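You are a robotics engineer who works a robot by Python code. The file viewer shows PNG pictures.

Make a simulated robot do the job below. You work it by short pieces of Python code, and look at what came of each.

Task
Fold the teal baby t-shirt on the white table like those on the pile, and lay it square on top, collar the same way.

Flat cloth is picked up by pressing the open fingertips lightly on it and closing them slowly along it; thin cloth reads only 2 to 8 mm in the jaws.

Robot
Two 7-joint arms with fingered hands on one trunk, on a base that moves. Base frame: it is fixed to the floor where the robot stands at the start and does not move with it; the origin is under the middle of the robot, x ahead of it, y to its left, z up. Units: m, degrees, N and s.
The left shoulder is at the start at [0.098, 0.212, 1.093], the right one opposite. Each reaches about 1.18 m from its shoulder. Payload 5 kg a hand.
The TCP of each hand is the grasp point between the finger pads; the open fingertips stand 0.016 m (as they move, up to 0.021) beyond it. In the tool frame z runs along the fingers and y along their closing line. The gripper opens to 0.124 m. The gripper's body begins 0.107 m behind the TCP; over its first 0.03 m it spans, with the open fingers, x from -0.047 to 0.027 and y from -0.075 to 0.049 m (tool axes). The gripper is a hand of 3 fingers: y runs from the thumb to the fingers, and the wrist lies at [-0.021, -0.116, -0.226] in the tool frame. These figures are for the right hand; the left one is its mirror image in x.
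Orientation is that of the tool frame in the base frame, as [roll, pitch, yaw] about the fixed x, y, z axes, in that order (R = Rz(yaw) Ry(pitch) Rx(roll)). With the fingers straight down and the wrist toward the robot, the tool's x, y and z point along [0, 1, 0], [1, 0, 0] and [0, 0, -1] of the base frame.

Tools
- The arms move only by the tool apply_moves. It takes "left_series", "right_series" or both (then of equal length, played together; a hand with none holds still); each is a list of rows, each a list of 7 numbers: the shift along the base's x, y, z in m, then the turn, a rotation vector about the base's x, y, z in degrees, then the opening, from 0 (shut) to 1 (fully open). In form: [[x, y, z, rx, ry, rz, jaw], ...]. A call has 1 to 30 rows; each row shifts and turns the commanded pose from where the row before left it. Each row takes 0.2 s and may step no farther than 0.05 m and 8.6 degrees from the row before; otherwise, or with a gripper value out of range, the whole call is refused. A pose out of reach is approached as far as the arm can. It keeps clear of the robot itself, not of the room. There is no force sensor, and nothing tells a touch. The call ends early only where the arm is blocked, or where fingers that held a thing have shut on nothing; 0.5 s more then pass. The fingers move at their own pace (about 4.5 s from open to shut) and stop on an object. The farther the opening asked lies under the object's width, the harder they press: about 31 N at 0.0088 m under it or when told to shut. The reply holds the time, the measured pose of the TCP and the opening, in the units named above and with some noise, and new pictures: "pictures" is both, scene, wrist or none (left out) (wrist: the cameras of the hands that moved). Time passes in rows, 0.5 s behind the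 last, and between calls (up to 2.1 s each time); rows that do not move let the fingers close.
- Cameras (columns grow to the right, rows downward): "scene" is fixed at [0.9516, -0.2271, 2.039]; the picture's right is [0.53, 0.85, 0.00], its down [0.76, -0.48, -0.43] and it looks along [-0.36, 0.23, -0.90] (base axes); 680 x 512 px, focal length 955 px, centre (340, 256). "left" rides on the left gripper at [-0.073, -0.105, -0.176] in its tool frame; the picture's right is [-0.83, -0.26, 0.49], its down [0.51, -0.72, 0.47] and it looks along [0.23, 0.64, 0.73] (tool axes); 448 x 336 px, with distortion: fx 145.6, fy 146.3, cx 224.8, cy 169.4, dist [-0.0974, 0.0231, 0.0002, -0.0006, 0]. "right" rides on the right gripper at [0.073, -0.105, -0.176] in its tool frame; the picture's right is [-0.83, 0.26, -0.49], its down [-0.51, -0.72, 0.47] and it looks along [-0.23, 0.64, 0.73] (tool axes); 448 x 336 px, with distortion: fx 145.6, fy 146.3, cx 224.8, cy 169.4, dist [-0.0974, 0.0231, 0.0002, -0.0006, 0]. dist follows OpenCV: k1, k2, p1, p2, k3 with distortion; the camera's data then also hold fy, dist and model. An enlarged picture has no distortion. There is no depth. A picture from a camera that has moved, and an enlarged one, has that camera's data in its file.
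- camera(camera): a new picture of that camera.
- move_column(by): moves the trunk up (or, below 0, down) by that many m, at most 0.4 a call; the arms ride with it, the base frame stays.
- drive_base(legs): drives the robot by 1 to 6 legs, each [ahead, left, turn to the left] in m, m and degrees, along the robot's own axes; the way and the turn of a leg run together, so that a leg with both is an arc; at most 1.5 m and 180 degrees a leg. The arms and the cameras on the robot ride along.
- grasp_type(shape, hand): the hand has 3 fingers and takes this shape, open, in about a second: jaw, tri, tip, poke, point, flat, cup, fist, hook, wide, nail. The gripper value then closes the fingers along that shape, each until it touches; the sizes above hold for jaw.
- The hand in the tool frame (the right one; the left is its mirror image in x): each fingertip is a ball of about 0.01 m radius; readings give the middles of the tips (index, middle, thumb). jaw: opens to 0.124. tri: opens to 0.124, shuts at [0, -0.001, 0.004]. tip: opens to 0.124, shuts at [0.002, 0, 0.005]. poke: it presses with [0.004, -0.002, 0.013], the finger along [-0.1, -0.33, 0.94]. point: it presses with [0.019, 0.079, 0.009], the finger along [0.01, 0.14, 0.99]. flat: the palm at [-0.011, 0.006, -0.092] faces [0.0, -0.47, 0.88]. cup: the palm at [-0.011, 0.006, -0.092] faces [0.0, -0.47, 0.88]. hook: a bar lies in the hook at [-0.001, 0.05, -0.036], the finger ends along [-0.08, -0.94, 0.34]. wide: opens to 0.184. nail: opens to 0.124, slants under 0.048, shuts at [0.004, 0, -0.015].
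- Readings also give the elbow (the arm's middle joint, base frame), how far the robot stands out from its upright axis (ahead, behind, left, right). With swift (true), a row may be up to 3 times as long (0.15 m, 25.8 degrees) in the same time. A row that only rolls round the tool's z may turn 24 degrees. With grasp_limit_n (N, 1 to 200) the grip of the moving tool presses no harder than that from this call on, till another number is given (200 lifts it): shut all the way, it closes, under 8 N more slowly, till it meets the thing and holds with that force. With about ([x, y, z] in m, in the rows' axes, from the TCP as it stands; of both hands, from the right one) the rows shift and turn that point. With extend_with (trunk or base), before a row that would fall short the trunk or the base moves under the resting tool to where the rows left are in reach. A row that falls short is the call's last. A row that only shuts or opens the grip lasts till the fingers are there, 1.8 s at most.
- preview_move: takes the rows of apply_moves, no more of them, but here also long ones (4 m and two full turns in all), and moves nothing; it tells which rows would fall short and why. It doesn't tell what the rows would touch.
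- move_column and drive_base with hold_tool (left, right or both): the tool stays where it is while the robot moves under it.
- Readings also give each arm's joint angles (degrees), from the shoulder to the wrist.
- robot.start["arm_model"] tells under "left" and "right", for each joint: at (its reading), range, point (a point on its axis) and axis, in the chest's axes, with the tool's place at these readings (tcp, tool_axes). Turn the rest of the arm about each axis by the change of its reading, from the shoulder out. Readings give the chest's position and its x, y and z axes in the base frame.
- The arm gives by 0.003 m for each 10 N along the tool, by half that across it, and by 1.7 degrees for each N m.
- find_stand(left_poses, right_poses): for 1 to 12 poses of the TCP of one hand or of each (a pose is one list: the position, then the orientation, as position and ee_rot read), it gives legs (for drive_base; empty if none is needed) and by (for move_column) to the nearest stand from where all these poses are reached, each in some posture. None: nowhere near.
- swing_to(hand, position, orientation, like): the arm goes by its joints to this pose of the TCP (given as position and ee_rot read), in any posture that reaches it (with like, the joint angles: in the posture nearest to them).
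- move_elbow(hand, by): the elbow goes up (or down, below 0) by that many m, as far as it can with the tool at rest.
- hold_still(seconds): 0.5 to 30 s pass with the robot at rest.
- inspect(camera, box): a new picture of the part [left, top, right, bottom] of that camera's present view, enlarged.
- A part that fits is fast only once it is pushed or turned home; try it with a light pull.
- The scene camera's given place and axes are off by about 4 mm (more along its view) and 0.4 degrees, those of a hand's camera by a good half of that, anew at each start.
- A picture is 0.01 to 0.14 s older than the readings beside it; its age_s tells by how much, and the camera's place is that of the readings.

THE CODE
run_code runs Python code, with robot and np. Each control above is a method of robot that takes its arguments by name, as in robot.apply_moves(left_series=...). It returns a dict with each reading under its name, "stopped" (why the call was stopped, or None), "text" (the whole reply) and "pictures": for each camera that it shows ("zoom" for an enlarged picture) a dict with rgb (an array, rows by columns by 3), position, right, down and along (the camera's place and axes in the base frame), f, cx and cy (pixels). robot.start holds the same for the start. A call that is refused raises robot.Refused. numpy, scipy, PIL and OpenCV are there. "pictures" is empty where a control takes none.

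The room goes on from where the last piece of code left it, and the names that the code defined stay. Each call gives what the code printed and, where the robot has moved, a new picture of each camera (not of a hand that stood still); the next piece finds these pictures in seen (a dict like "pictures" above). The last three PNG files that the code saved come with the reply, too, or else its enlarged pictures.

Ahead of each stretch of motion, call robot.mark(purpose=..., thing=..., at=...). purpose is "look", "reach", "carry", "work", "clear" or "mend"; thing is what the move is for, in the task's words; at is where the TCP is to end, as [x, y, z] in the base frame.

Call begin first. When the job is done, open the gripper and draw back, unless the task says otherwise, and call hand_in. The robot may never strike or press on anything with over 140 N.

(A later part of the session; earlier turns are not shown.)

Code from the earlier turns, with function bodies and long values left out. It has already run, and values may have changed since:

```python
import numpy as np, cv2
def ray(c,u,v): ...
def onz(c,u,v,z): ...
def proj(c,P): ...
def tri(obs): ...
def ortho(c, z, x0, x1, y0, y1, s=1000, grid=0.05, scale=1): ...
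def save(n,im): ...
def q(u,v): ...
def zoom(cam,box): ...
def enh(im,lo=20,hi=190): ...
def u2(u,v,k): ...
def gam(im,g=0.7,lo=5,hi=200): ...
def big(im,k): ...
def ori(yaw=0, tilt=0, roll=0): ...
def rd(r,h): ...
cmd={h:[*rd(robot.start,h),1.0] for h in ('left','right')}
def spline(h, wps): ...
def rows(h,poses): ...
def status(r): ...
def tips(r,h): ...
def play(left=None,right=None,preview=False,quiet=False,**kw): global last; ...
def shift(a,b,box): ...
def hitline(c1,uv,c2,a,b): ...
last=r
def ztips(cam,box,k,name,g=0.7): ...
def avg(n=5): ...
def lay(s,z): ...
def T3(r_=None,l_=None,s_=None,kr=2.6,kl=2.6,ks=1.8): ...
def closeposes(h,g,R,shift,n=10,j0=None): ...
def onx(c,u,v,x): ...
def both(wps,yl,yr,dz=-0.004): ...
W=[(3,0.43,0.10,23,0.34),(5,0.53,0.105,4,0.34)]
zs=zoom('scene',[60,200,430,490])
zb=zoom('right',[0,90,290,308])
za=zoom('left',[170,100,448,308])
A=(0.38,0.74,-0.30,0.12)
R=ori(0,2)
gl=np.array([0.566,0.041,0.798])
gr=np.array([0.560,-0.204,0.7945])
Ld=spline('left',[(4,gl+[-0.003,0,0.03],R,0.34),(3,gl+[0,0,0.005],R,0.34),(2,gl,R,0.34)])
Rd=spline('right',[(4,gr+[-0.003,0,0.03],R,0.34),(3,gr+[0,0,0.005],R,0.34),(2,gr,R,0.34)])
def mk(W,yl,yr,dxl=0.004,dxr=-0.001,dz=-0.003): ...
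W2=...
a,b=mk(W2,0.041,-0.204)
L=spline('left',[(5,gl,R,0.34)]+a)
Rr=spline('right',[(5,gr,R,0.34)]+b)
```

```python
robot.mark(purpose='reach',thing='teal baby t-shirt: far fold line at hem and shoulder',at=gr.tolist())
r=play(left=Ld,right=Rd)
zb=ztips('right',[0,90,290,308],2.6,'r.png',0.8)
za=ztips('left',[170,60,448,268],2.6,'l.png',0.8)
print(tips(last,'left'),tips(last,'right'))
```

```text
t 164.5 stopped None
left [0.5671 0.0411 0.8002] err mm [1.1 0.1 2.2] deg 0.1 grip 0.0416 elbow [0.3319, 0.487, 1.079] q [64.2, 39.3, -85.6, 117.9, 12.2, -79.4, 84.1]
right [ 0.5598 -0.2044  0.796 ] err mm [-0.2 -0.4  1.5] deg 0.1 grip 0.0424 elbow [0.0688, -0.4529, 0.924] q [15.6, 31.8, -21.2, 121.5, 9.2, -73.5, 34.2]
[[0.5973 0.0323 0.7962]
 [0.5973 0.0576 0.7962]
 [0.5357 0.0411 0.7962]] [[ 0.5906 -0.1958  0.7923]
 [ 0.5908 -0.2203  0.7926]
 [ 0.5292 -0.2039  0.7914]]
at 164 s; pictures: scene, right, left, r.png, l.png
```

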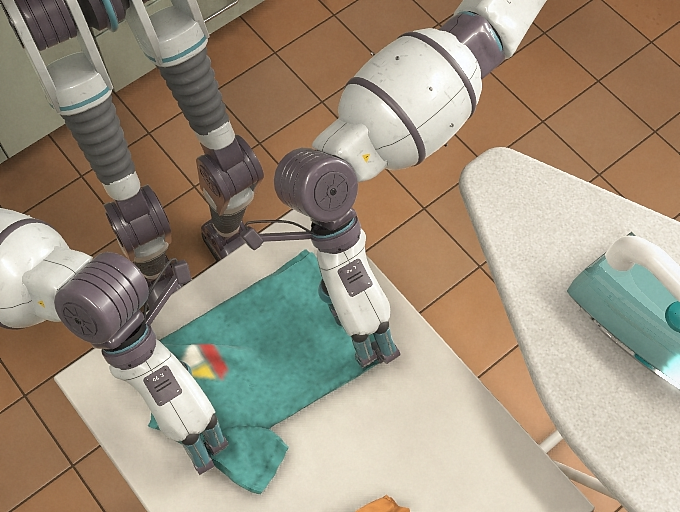

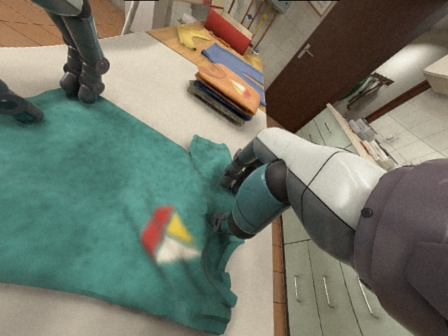

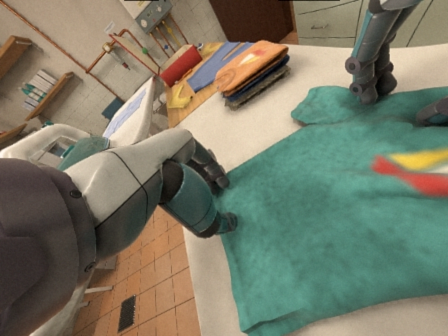

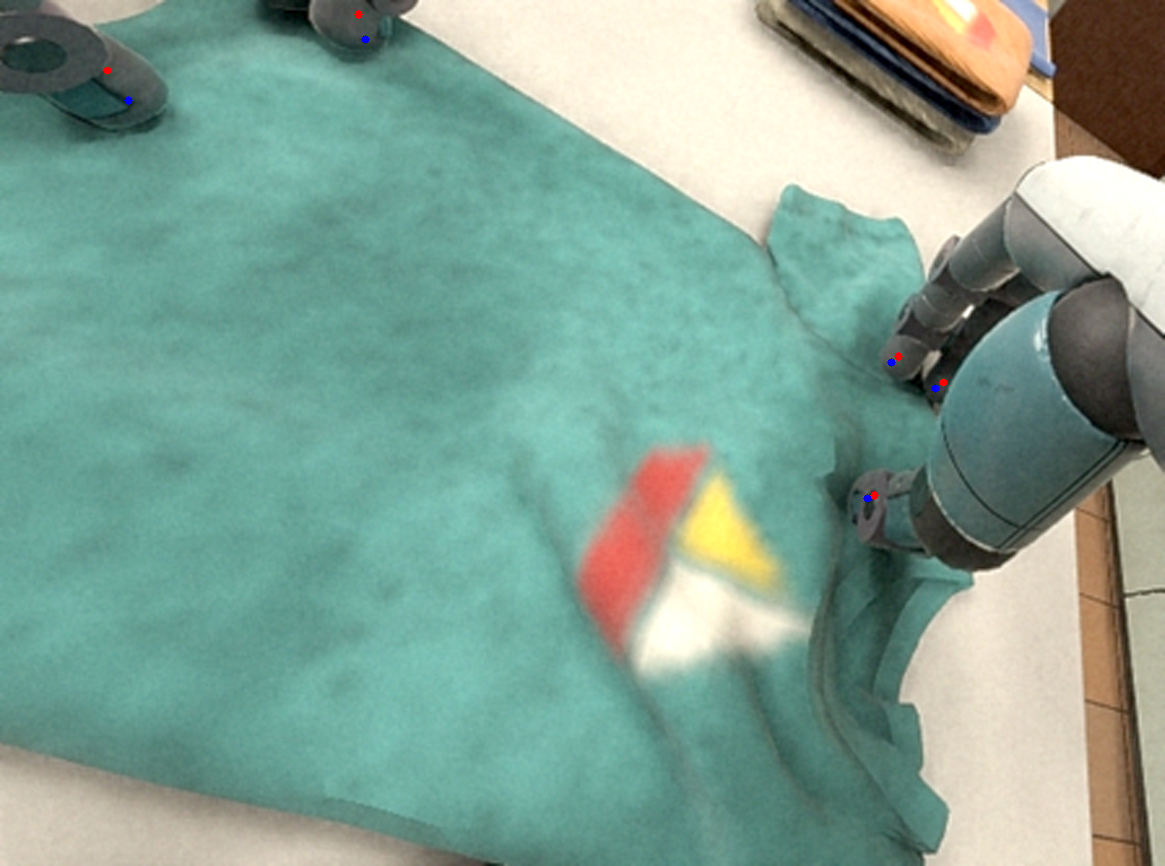

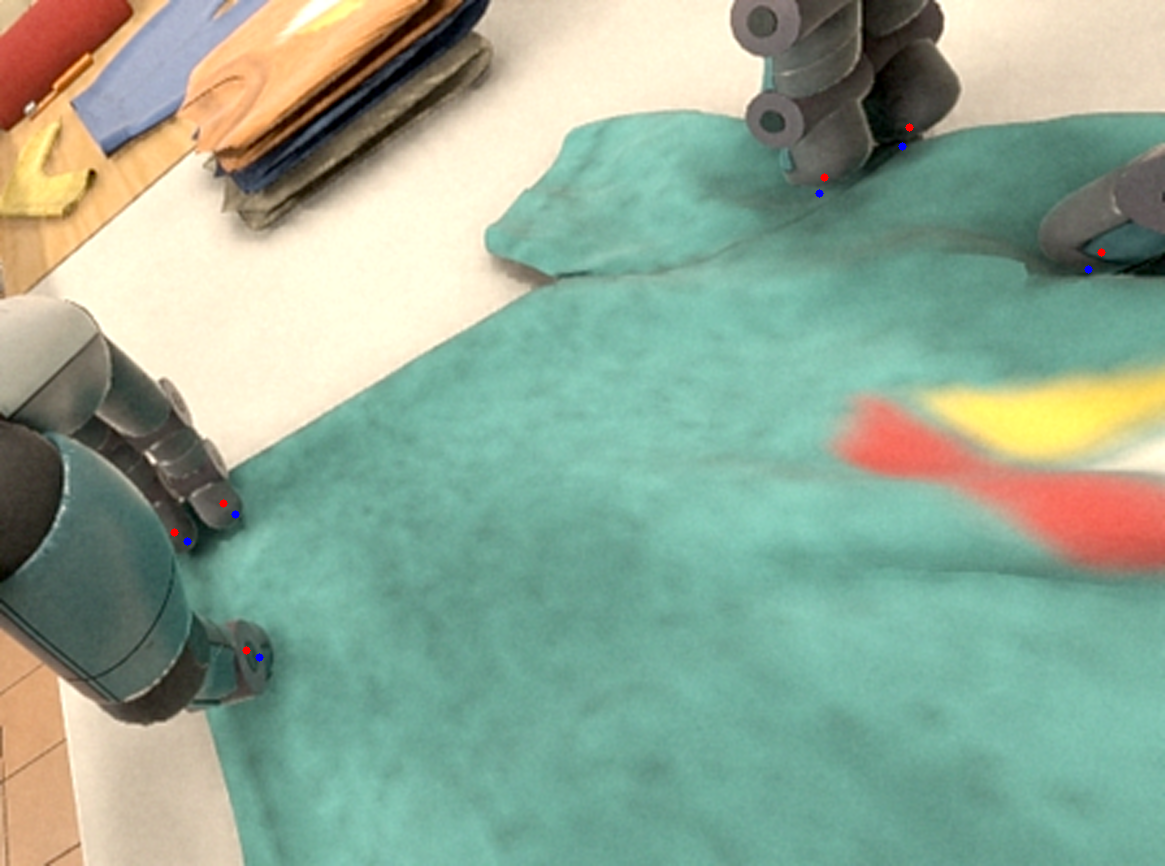

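```python
robot.mark(purpose='work',thing='teal baby t-shirt: pinch the far fold line',at=(gr+[-0.017,0,0]).tolist())
r=play(left=closeposes('left',gl+[0,0,0.0003],R,-0.017),right=closeposes('right',gr,R,-0.017),grasp_limit_n=10)
zb=zoom('right',[0,60,290,278]);save('r.png',big(gam(zb['rgb'],0.8),2.6))
za=zoom('left',[170,60,448,268]);save('l.png',big(gam(za['rgb'],0.8),2.6))
zs=zoom('scene',[60,200,430,490]);save('s.png',big(gam(zs['rgb'],0.9),1.8))
```

```text
t 167.5 stopped None
left [0.5511 0.0414 0.7983] err mm [2.1 0.4 0. ] deg 0.1 grip 0.0072 elbow [0.3269, 0.49, 1.077] q [63.6, 39.8, -86.5, 119.6, 11.1, -80.4, 85.3]
right [ 0.5436 -0.2039  0.7938] err mm [ 0.6  0.1 -0.7] deg 0.1 grip 0.0092 elbow [0.053, -0.4561, 0.9259] q [13.4, 32.3, -21.0, 123.2, 8.3, -73.2, 34.8]
at 168 s; pictures: scene, right, left, r.png, l.png, s.png
```

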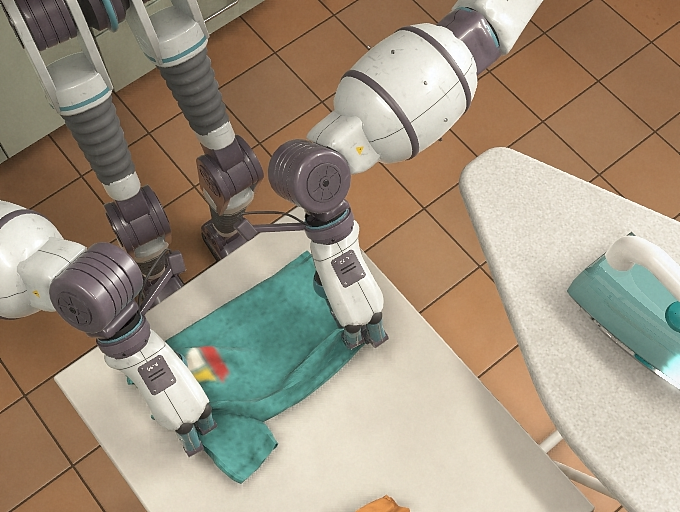

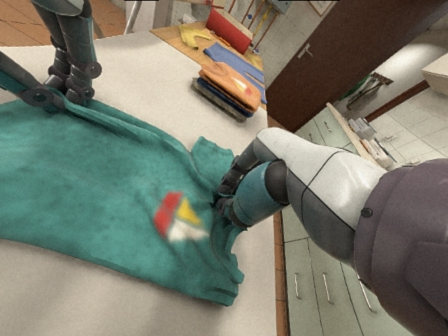

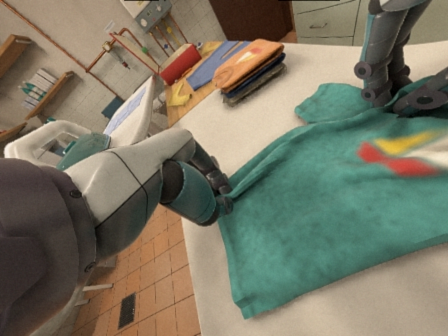

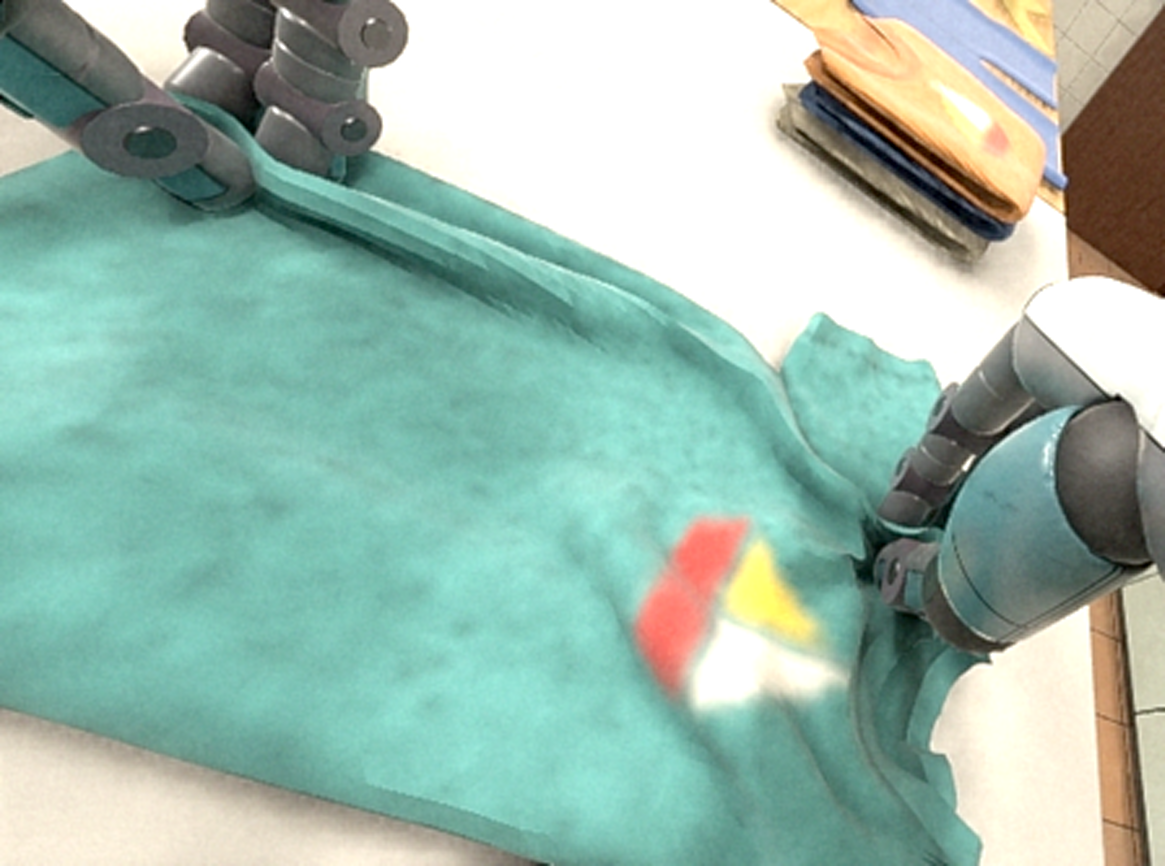

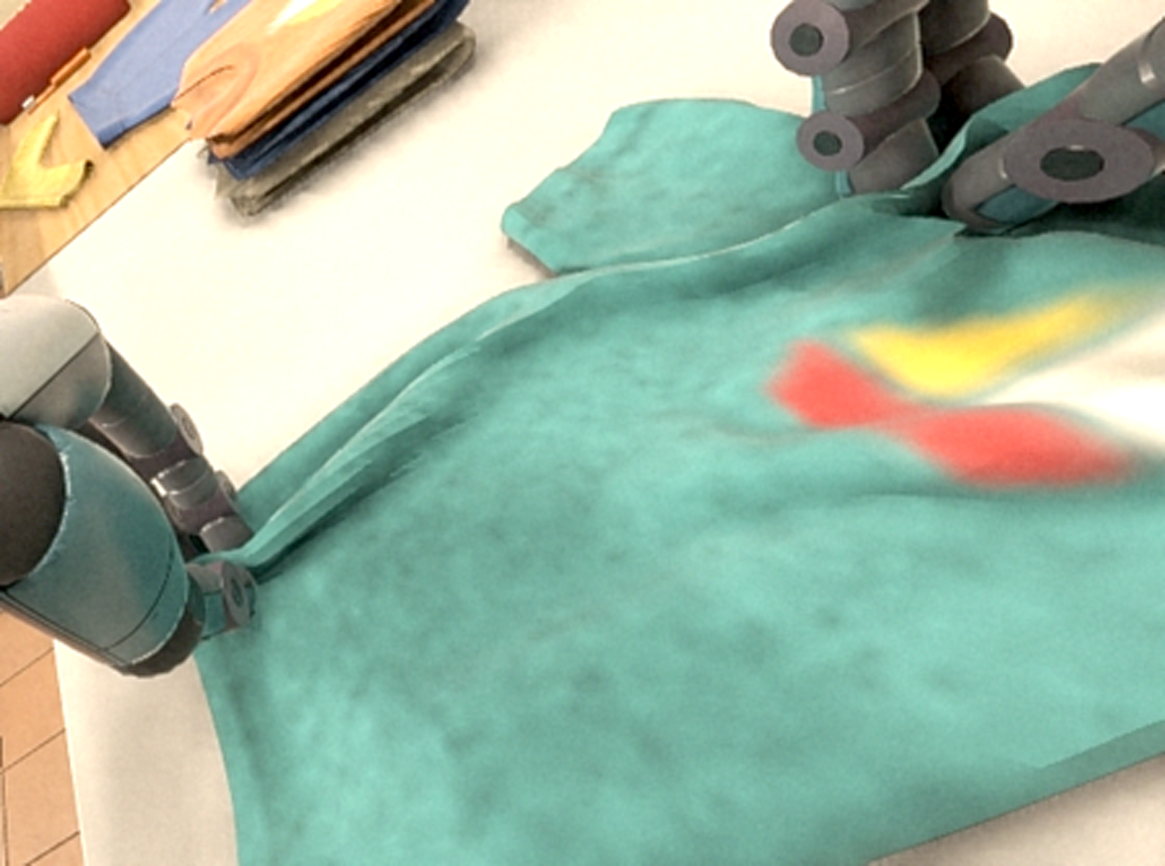

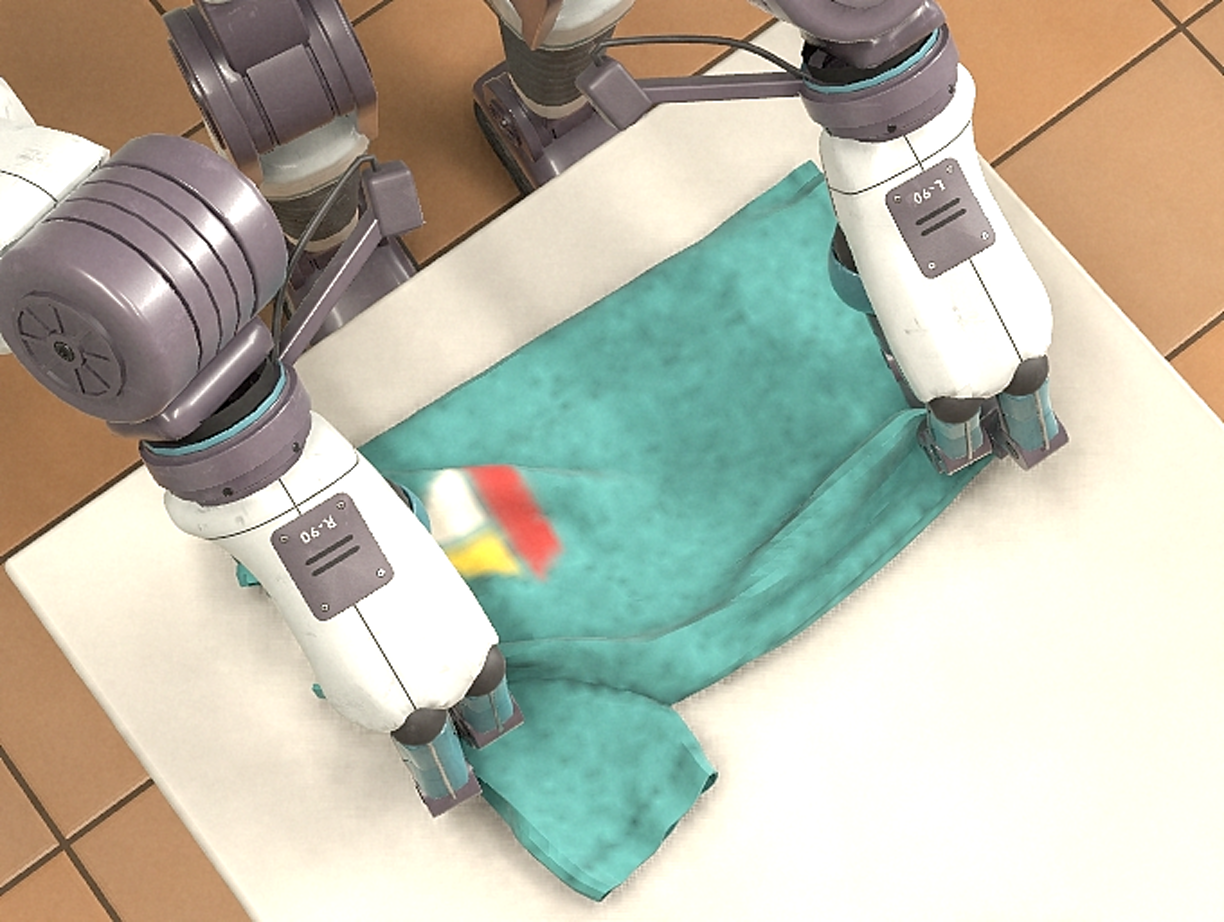

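```python
robot.mark(purpose='work',thing='teal baby t-shirt: fold the far side under',at=[0.552,-0.206,0.807])
W2a=[(4,0.525,0.058,-2,0),(4,0.478,0.104,-14,0),(4,0.428,0.123,-28,0)]
a,b=mk(W2a,0.043,-0.206)
r=play(left=spline('left',a),right=spline('right',b))
zs=zoom('scene',[60,200,430,490]);save('s.png',big(gam(zs['rgb'],0.9),1.8))
zb=zoom('right',[0,60,290,278]);save('r.png',big(gam(zb['rgb'],0.8),2.6))
za=zoom('left',[170,60,448,268]);save('l.png',big(gam(za['rgb'],0.8),2.6))
```

```text
t 170.6 stopped None
left [0.4336 0.0437 0.9044] err mm [ 1.6  0.7 -0.6] deg 0.4 grip 0.0052 elbow [0.351, 0.4982, 1.1148] q [69.3, 40.9, -76.6, 129.1, 52.4, -96.3, 81.8]
right [ 0.4275 -0.2061  0.9009] err mm [ 0.5 -0.1 -1.1] deg 0.4 grip 0.008 elbow [0.1349, -0.502, 0.9689] q [25.8, 38.9, -22.0, 133.1, 39.1, -111.4, 43.5]
at 171 s; pictures: scene, right, left, s.png, r.png, l.png
```

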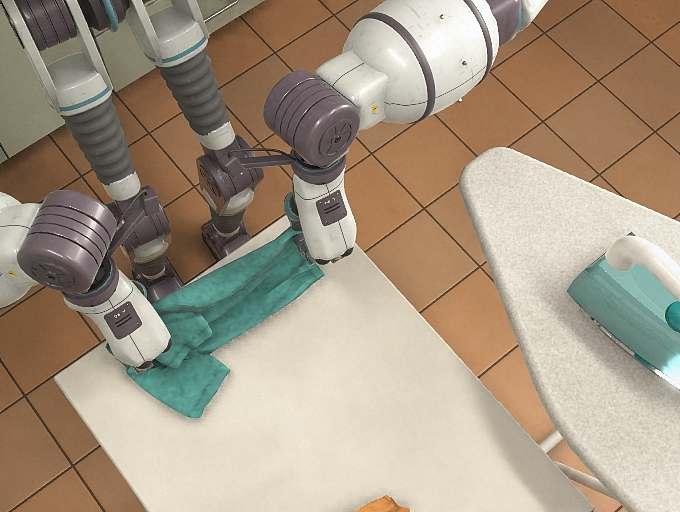

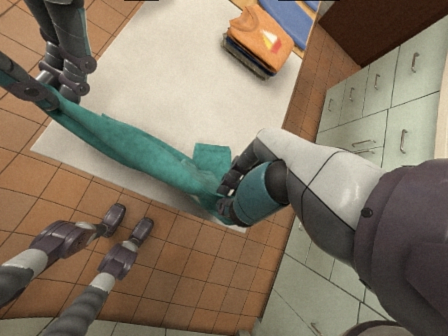

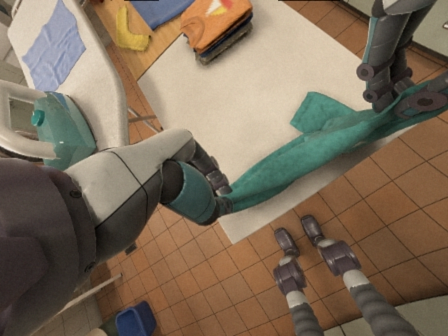

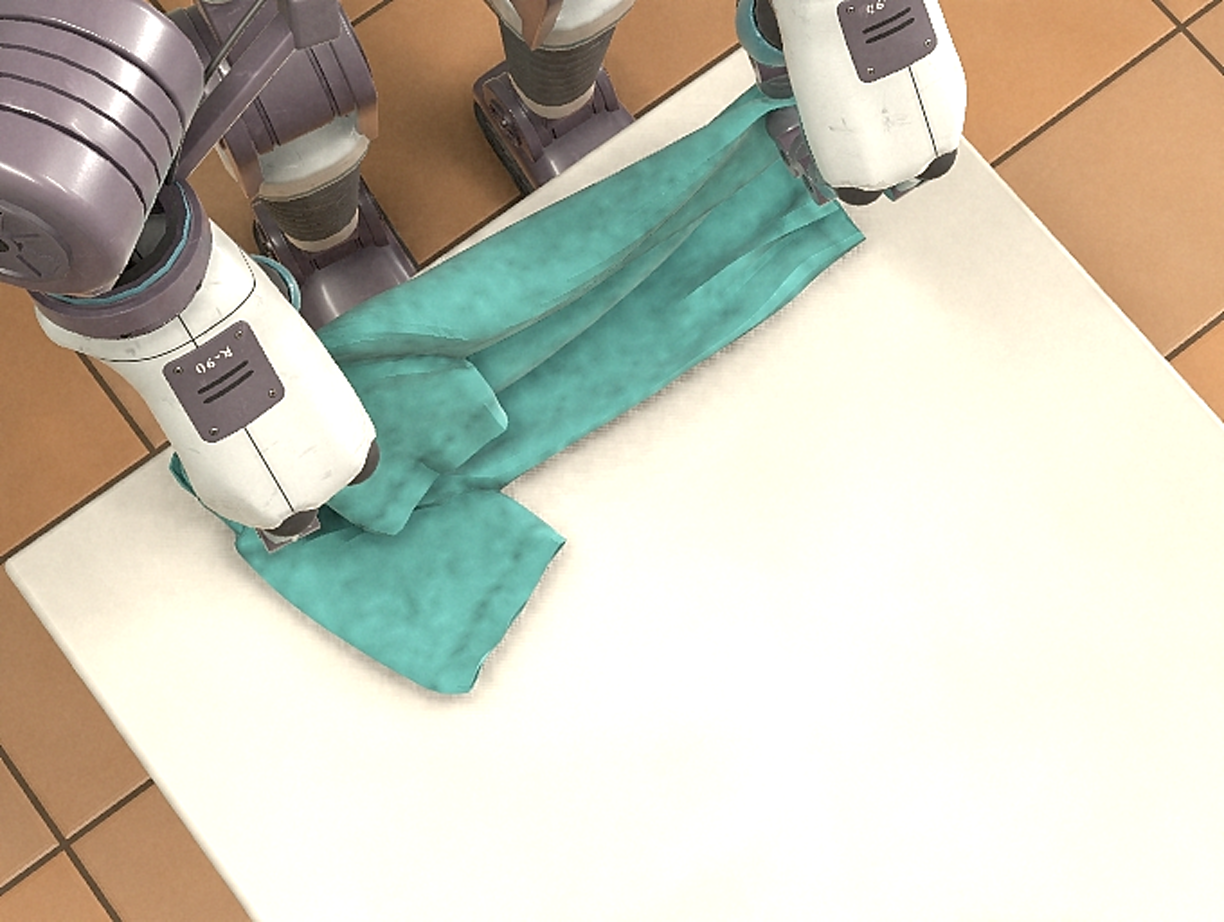

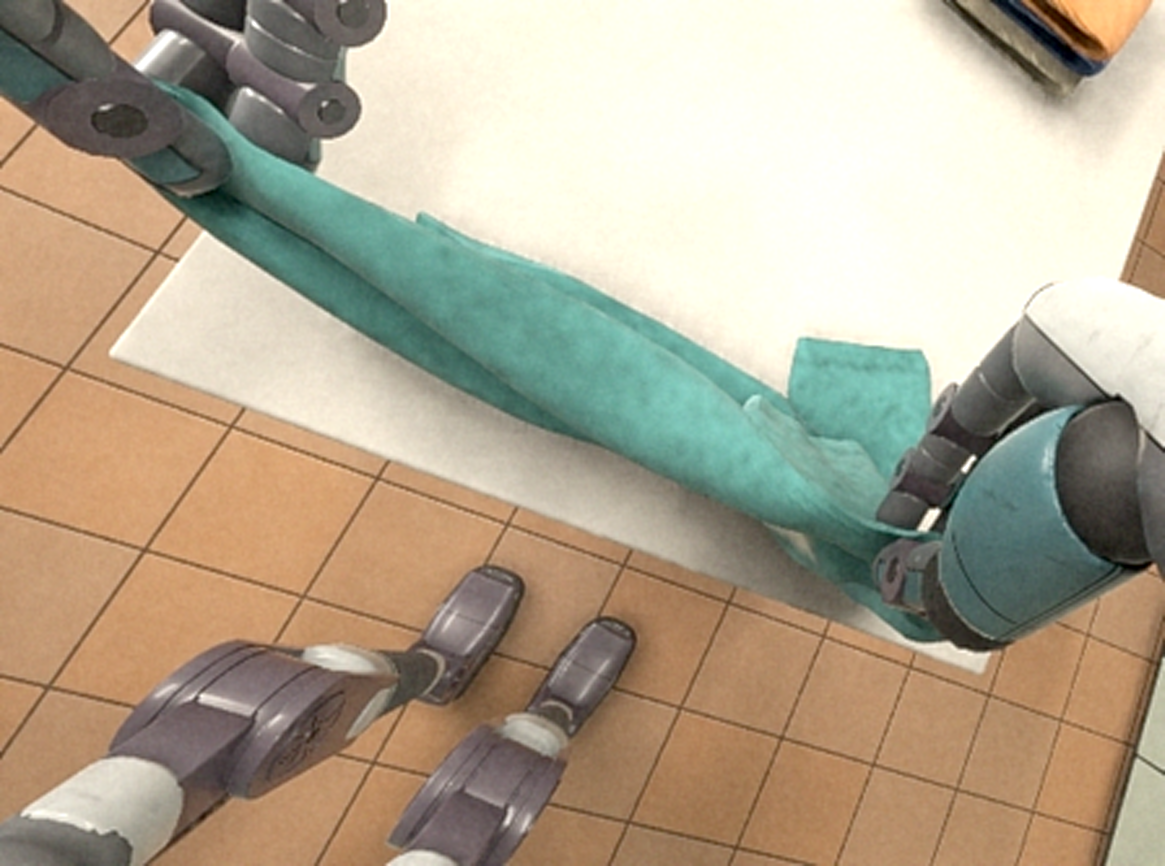

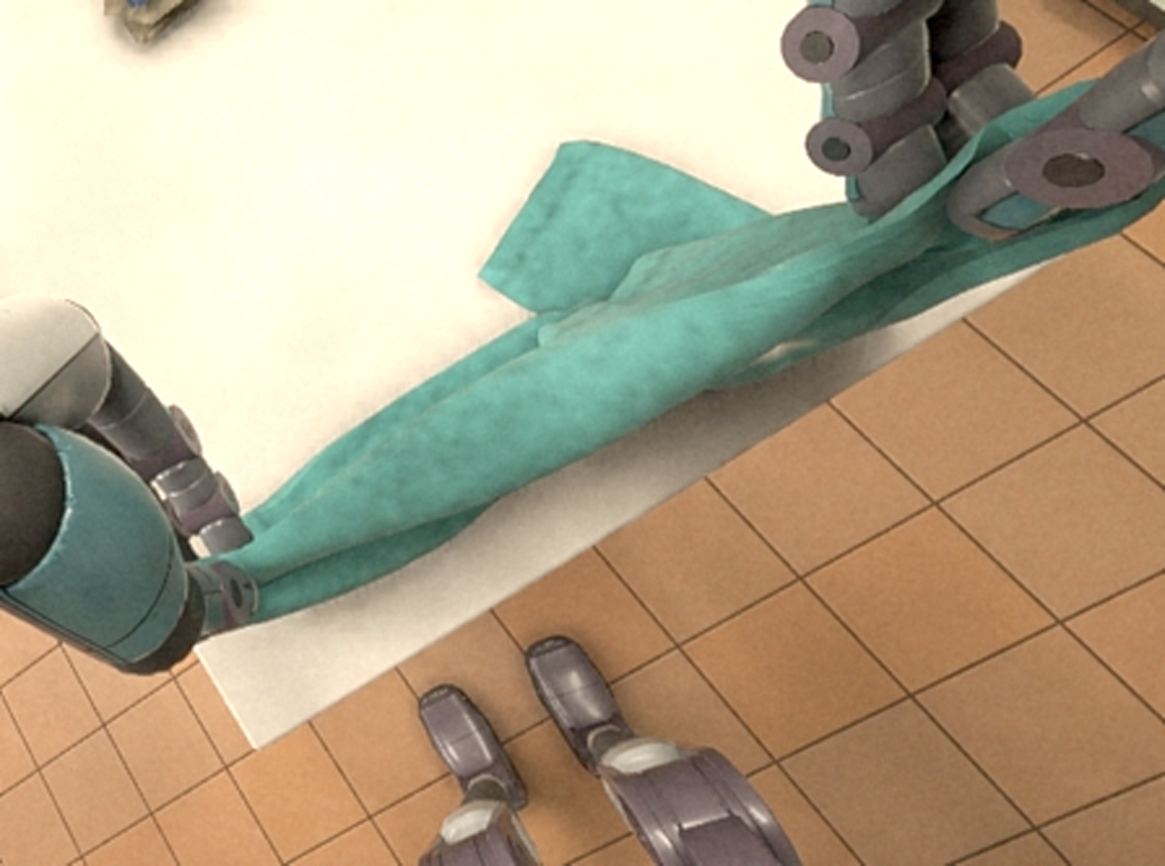

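```python
print('cuff low',T3((752,400),(545,330),(505,425)))
print('cuff top',T3((858,443),(642,256),(397,533)))
print('near cuff low',T3((799,339),(480,275),(565,541)))
print('near cuff top',T3((922,351),(563,143),(470,690)))
print('near hem corner',T3((420,213),None,(864,238)))
print('armpit near',T3((790,400),(537,315),(502,488)))
```

```text
cuff low (array([ 0.4615, -0.1244,  0.8154]), [0.0038, 0.0028, 0.0015])
cuff top (array([ 0.4727, -0.1865,  0.7943]), [0.0016, 0.0018, 0.001])
near cuff low (array([ 0.5107, -0.126 ,  0.7842]), [0.0018, 0.0018, 0.0012])
near cuff top (array([ 0.5474, -0.1941,  0.7868]), [0.002, 0.0019, 0.0001])
near hem corner (array([0.4592, 0.0578, 0.7906]), [0.0009, 0.0009])
armpit near (array([ 0.4755, -0.1382,  0.7842]), [0.0015, 0.0023, 0.0009])
at 171 s; pictures: none, as the robot has not moved
```

```python
W2b=[(3,0.403,0.119,-34,0),(3,0.425,0.108,-35,0),(3,0.46,0.096,-35,0),(3,0.495,0.07,-35,0),(3,0.522,0.04,-35,0),(4,0.552,0.03,-36,0)]
a,b=mk(W2b,0.043,-0.206,dz=-0.001)
L=spline('left',a);Rr=spline('right',b)
r=play(left=L,right=Rr,preview=True)
assert 'every row' in r['text']
r=play(left=L,right=Rr)
zs=zoom('scene',[60,200,430,490]);save('s.png',big(gam(zs['rgb'],0.9),1.8))
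zb=zoom('right',[0,60,340,316]);save('r.png',big(gam(zb['rgb'],0.8),2.6))
za=zoom('left',[110,60,448,316]);save('l.png',big(gam(za['rgb'],0.8),2.6))
```

```text
left rows 19 max step 0.015 2.6
right rows 19 max step 0.015 2.6
every row is in reach
left fingertips at the last pose, as now bent (base frame): [[0.564, 0.035, 0.802], [0.563, 0.059, 0.803], [0.549, 0.042, 0.815]]
right fingertips at the last pose, as now bent (base frame): [[0.559, -0.198, 0.8], [0.559, -0.222, 0.8], [0.543, -0.205, 0.814]]
t 175.1 stopped None
left [0.558  0.0429 0.8107] err mm [ 2.  -0.1 -1.3] deg 0.2 grip 0.0052 elbow [0.3769, 0.4481, 1.096] q [69.2, 33.7, -76.5, 100.9, 58.3, -87.3, 64.1]
right [ 0.5516 -0.2055  0.8096] err mm [ 0.6  0.5 -1.4] deg 0.3 grip 0.008 elbow [0.244, -0.5019, 1.018] q [44.8, 40.2, -42.2, 104.8, 48.2, -97.6, 42.0]
at 175 s; pictures: scene, right, left, s.png, r.png, l.png
```

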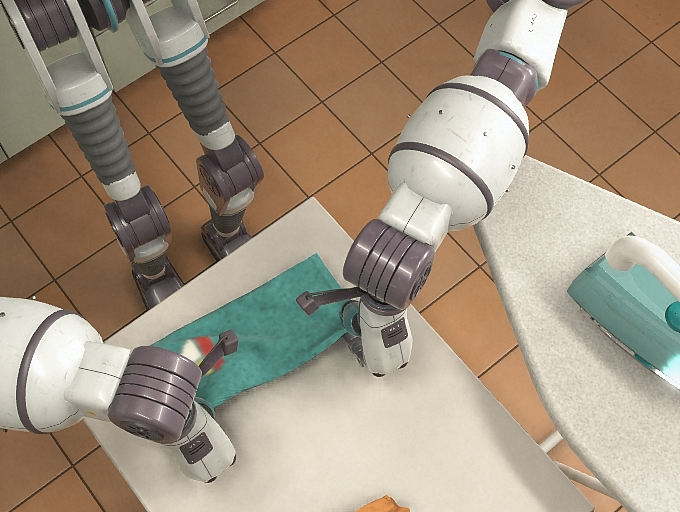

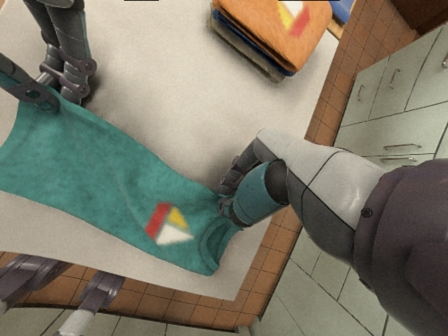

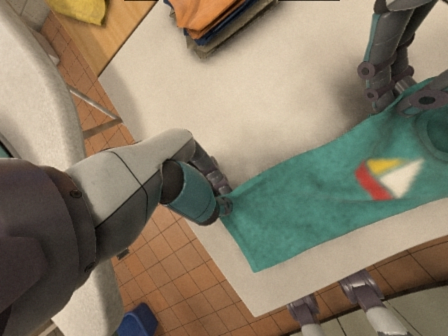

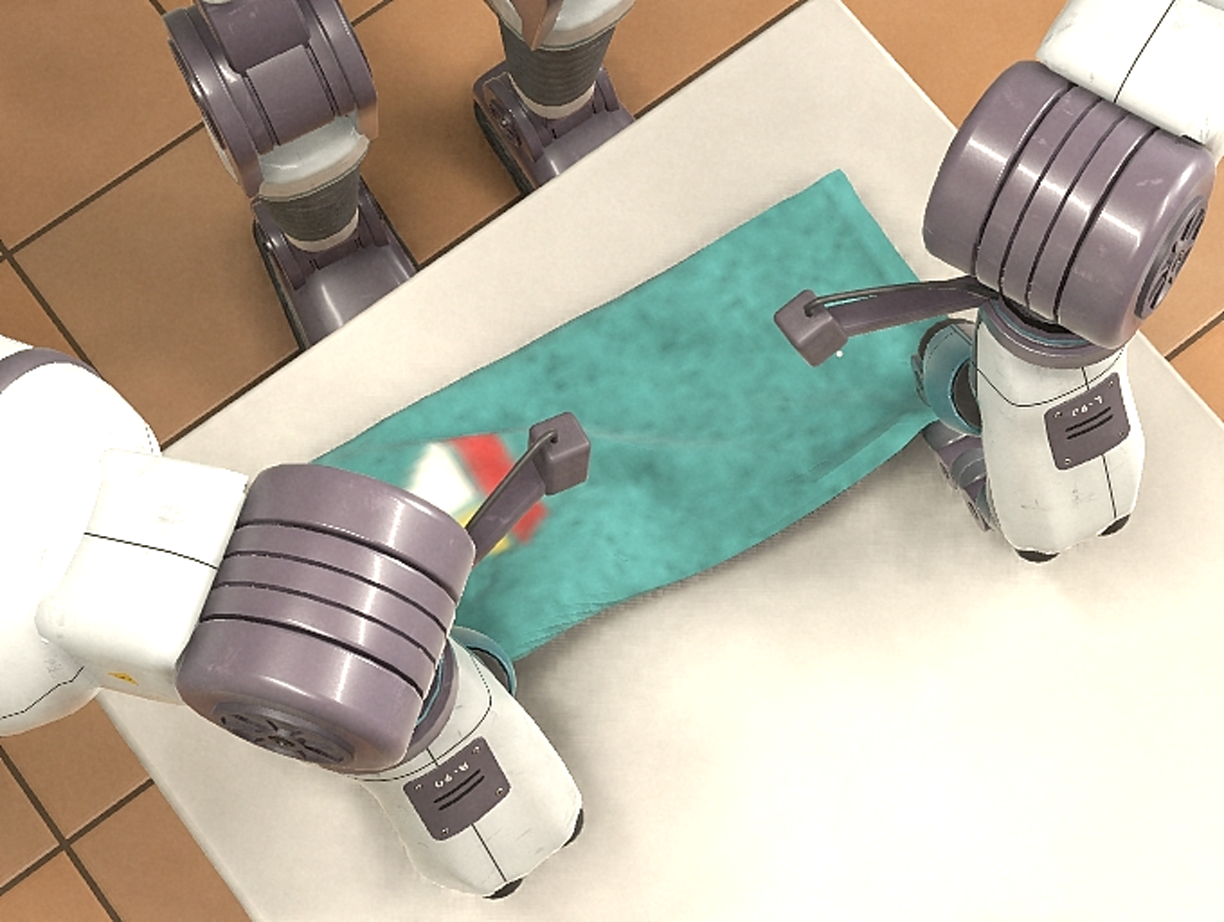

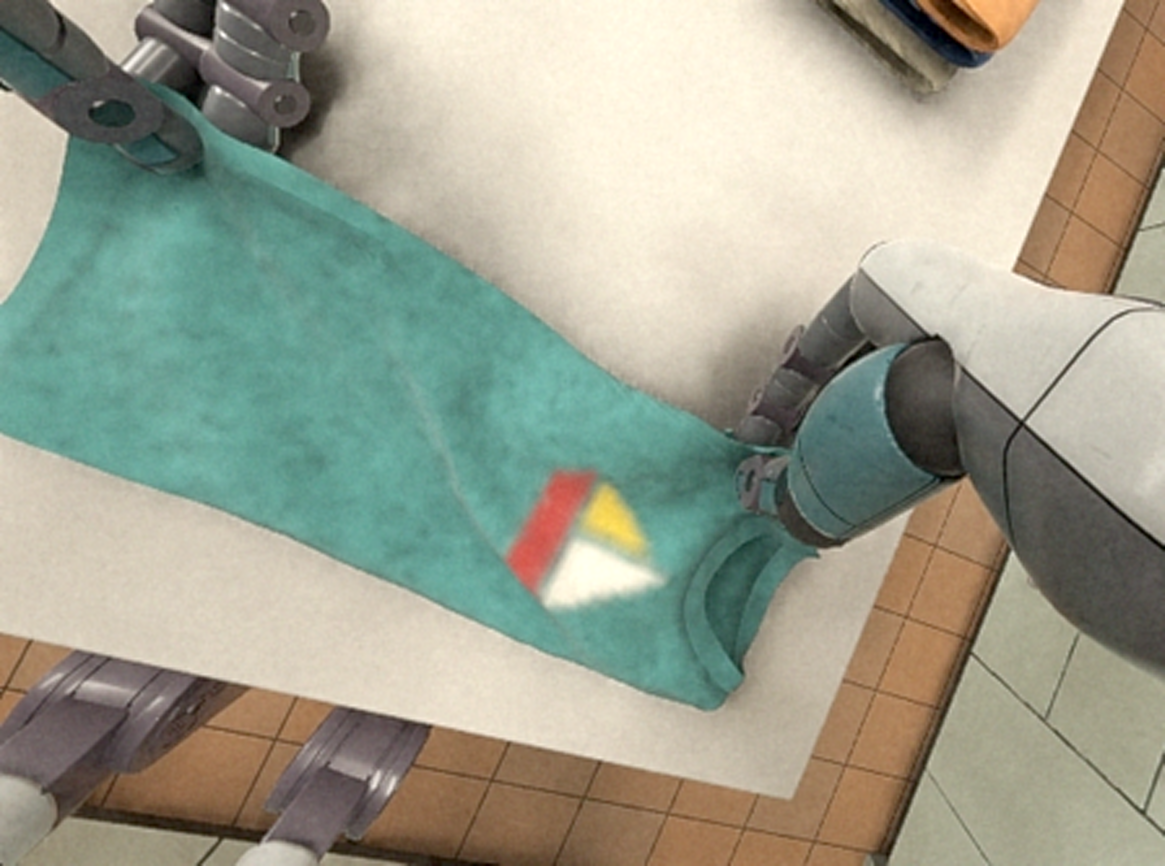

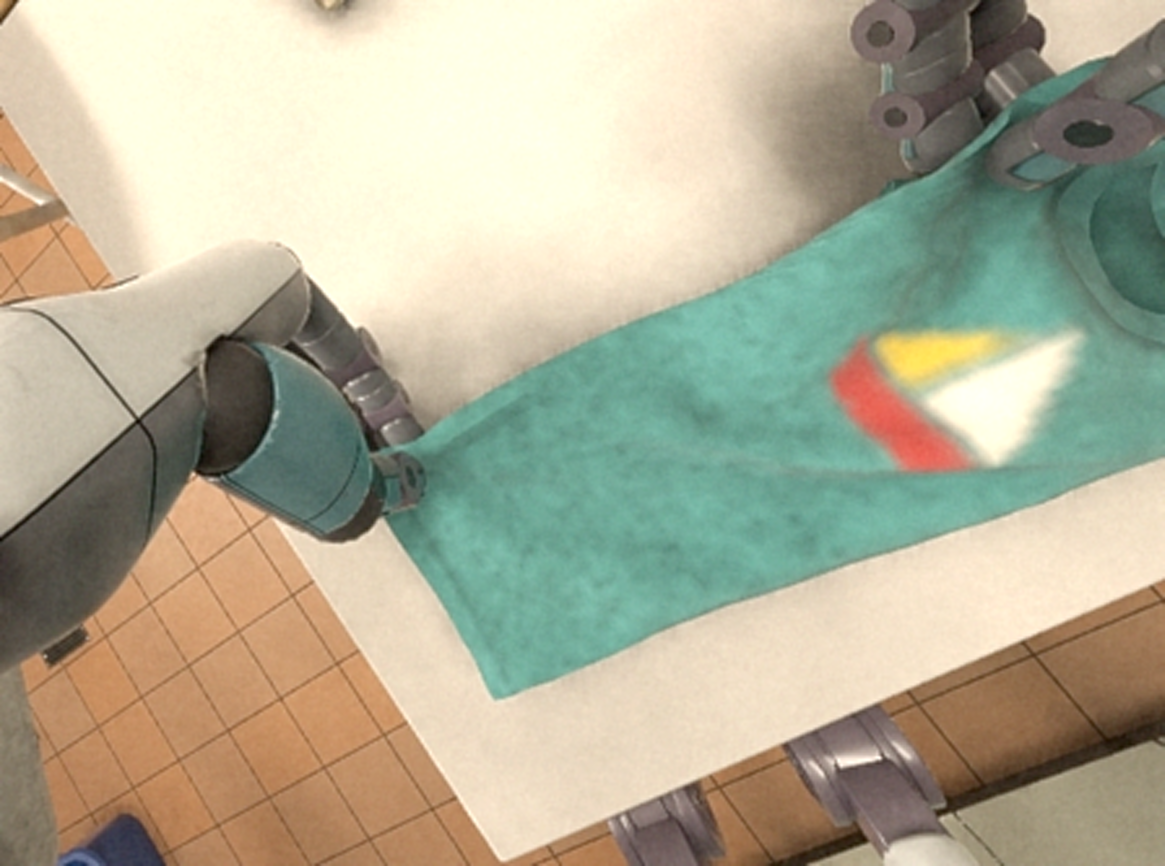

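```python
A=(0.38,0.62,-0.30,0.12)
o=np.vstack([ortho(zs,0.795,*A,2500,grid=0.02),ortho(zb,0.795,*A,2500,grid=0.02)])
save('o_s.png',o)
save('o_l.png',ortho(za,0.795,*A,2500,grid=0.02))
print('hull far',T3((597,472),(866,338),None))
print('mast top',T3((668,579),(1078,332),None))
print('sail near',T3((550,608),(990,462),None))
```

```text
hull far (array([ 0.5131, -0.1415,  0.8098]), [0.0006, 0.0006])
mast top (array([ 0.484 , -0.1936,  0.8093]), [0.0002, 0.0002])
sail near (array([ 0.451 , -0.1548,  0.804 ]), [0.0013, 0.0013])
at 175 s; pictures: o_s.png, o_l.png
```

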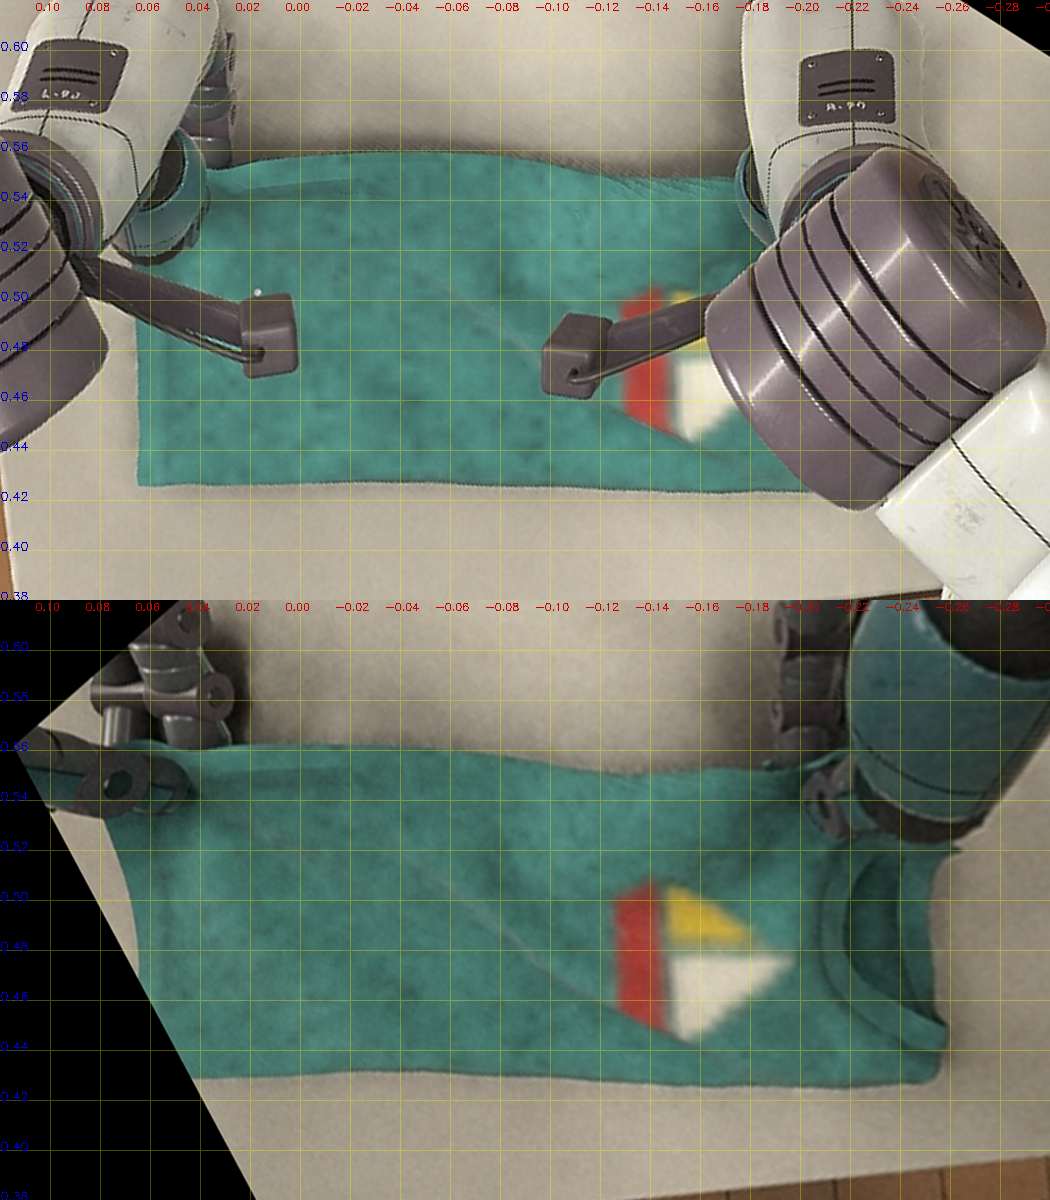

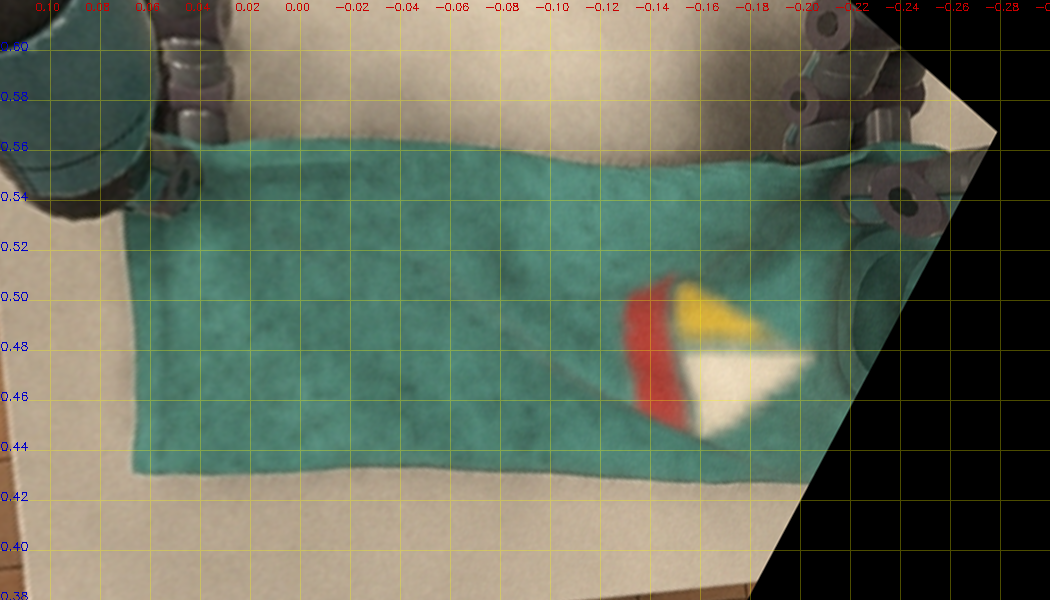

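```python
pl,pr=cmd['left'][0].copy(),cmd['right'][0].copy();Rt=ori(0,-36)
L=spline('left',[(4,pl+[0.013,0,0],Rt,0)]);Rr=spline('right',[(4,pr+[0.017,0,0],Rt,0)])
r=play(left=L,right=Rr,quiet=True)
pl,pr=cmd['left'][0].copy(),cmd['right'][0].copy()
robot.mark(purpose='clear',thing='teal baby t-shirt: let go of the second fold',at=(pr+[0.04,0,0.07]).tolist())
def rel(p): return [(5,p+[0.003,0,0.005],Rt,0.2),(2,p+[0.015,0,0.012],Rt,0.26),(2,p+[0.03,0,0.035],ori(0,-31),0.32),(3,p+[0.035,0,0.085],ori(0,-15),0.38)]
r=play(left=spline('left',rel(pl)),right=spline('right',rel(pr)))
zs=zoom('scene',[60,200,430,490]);save('s.png',big(gam(zs['rgb'],0.9),1.8))
zb=zoom('right',[0,100,315,336]);save('r.png',big(gam(zb['rgb'],0.8),2.6))
za=zoom('left',[133,100,448,336]);save('l.png',big(gam(za['rgb'],0.8),2.6))
```

```text
t 179.5 stopped None
left [0.6066 0.0437 0.8955] err mm [ 2.6  0.7 -1.5] deg 0.3 grip 0.0472 elbow [0.381, 0.474, 1.133] q [73.7, 37.3, -76.3, 112.6, 43.6, -86.1, 71.6]
right [ 0.6041 -0.2055  0.8948] err mm [ 1.1  0.5 -1.2] deg 0.1 grip 0.0464 elbow [0.2398, -0.526, 1.0391] q [45.5, 43.7, -39.0, 115.9, 38.0, -91.1, 45.4]
at 179 s; pictures: scene, right, left, s.png, r.png, l.png
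```

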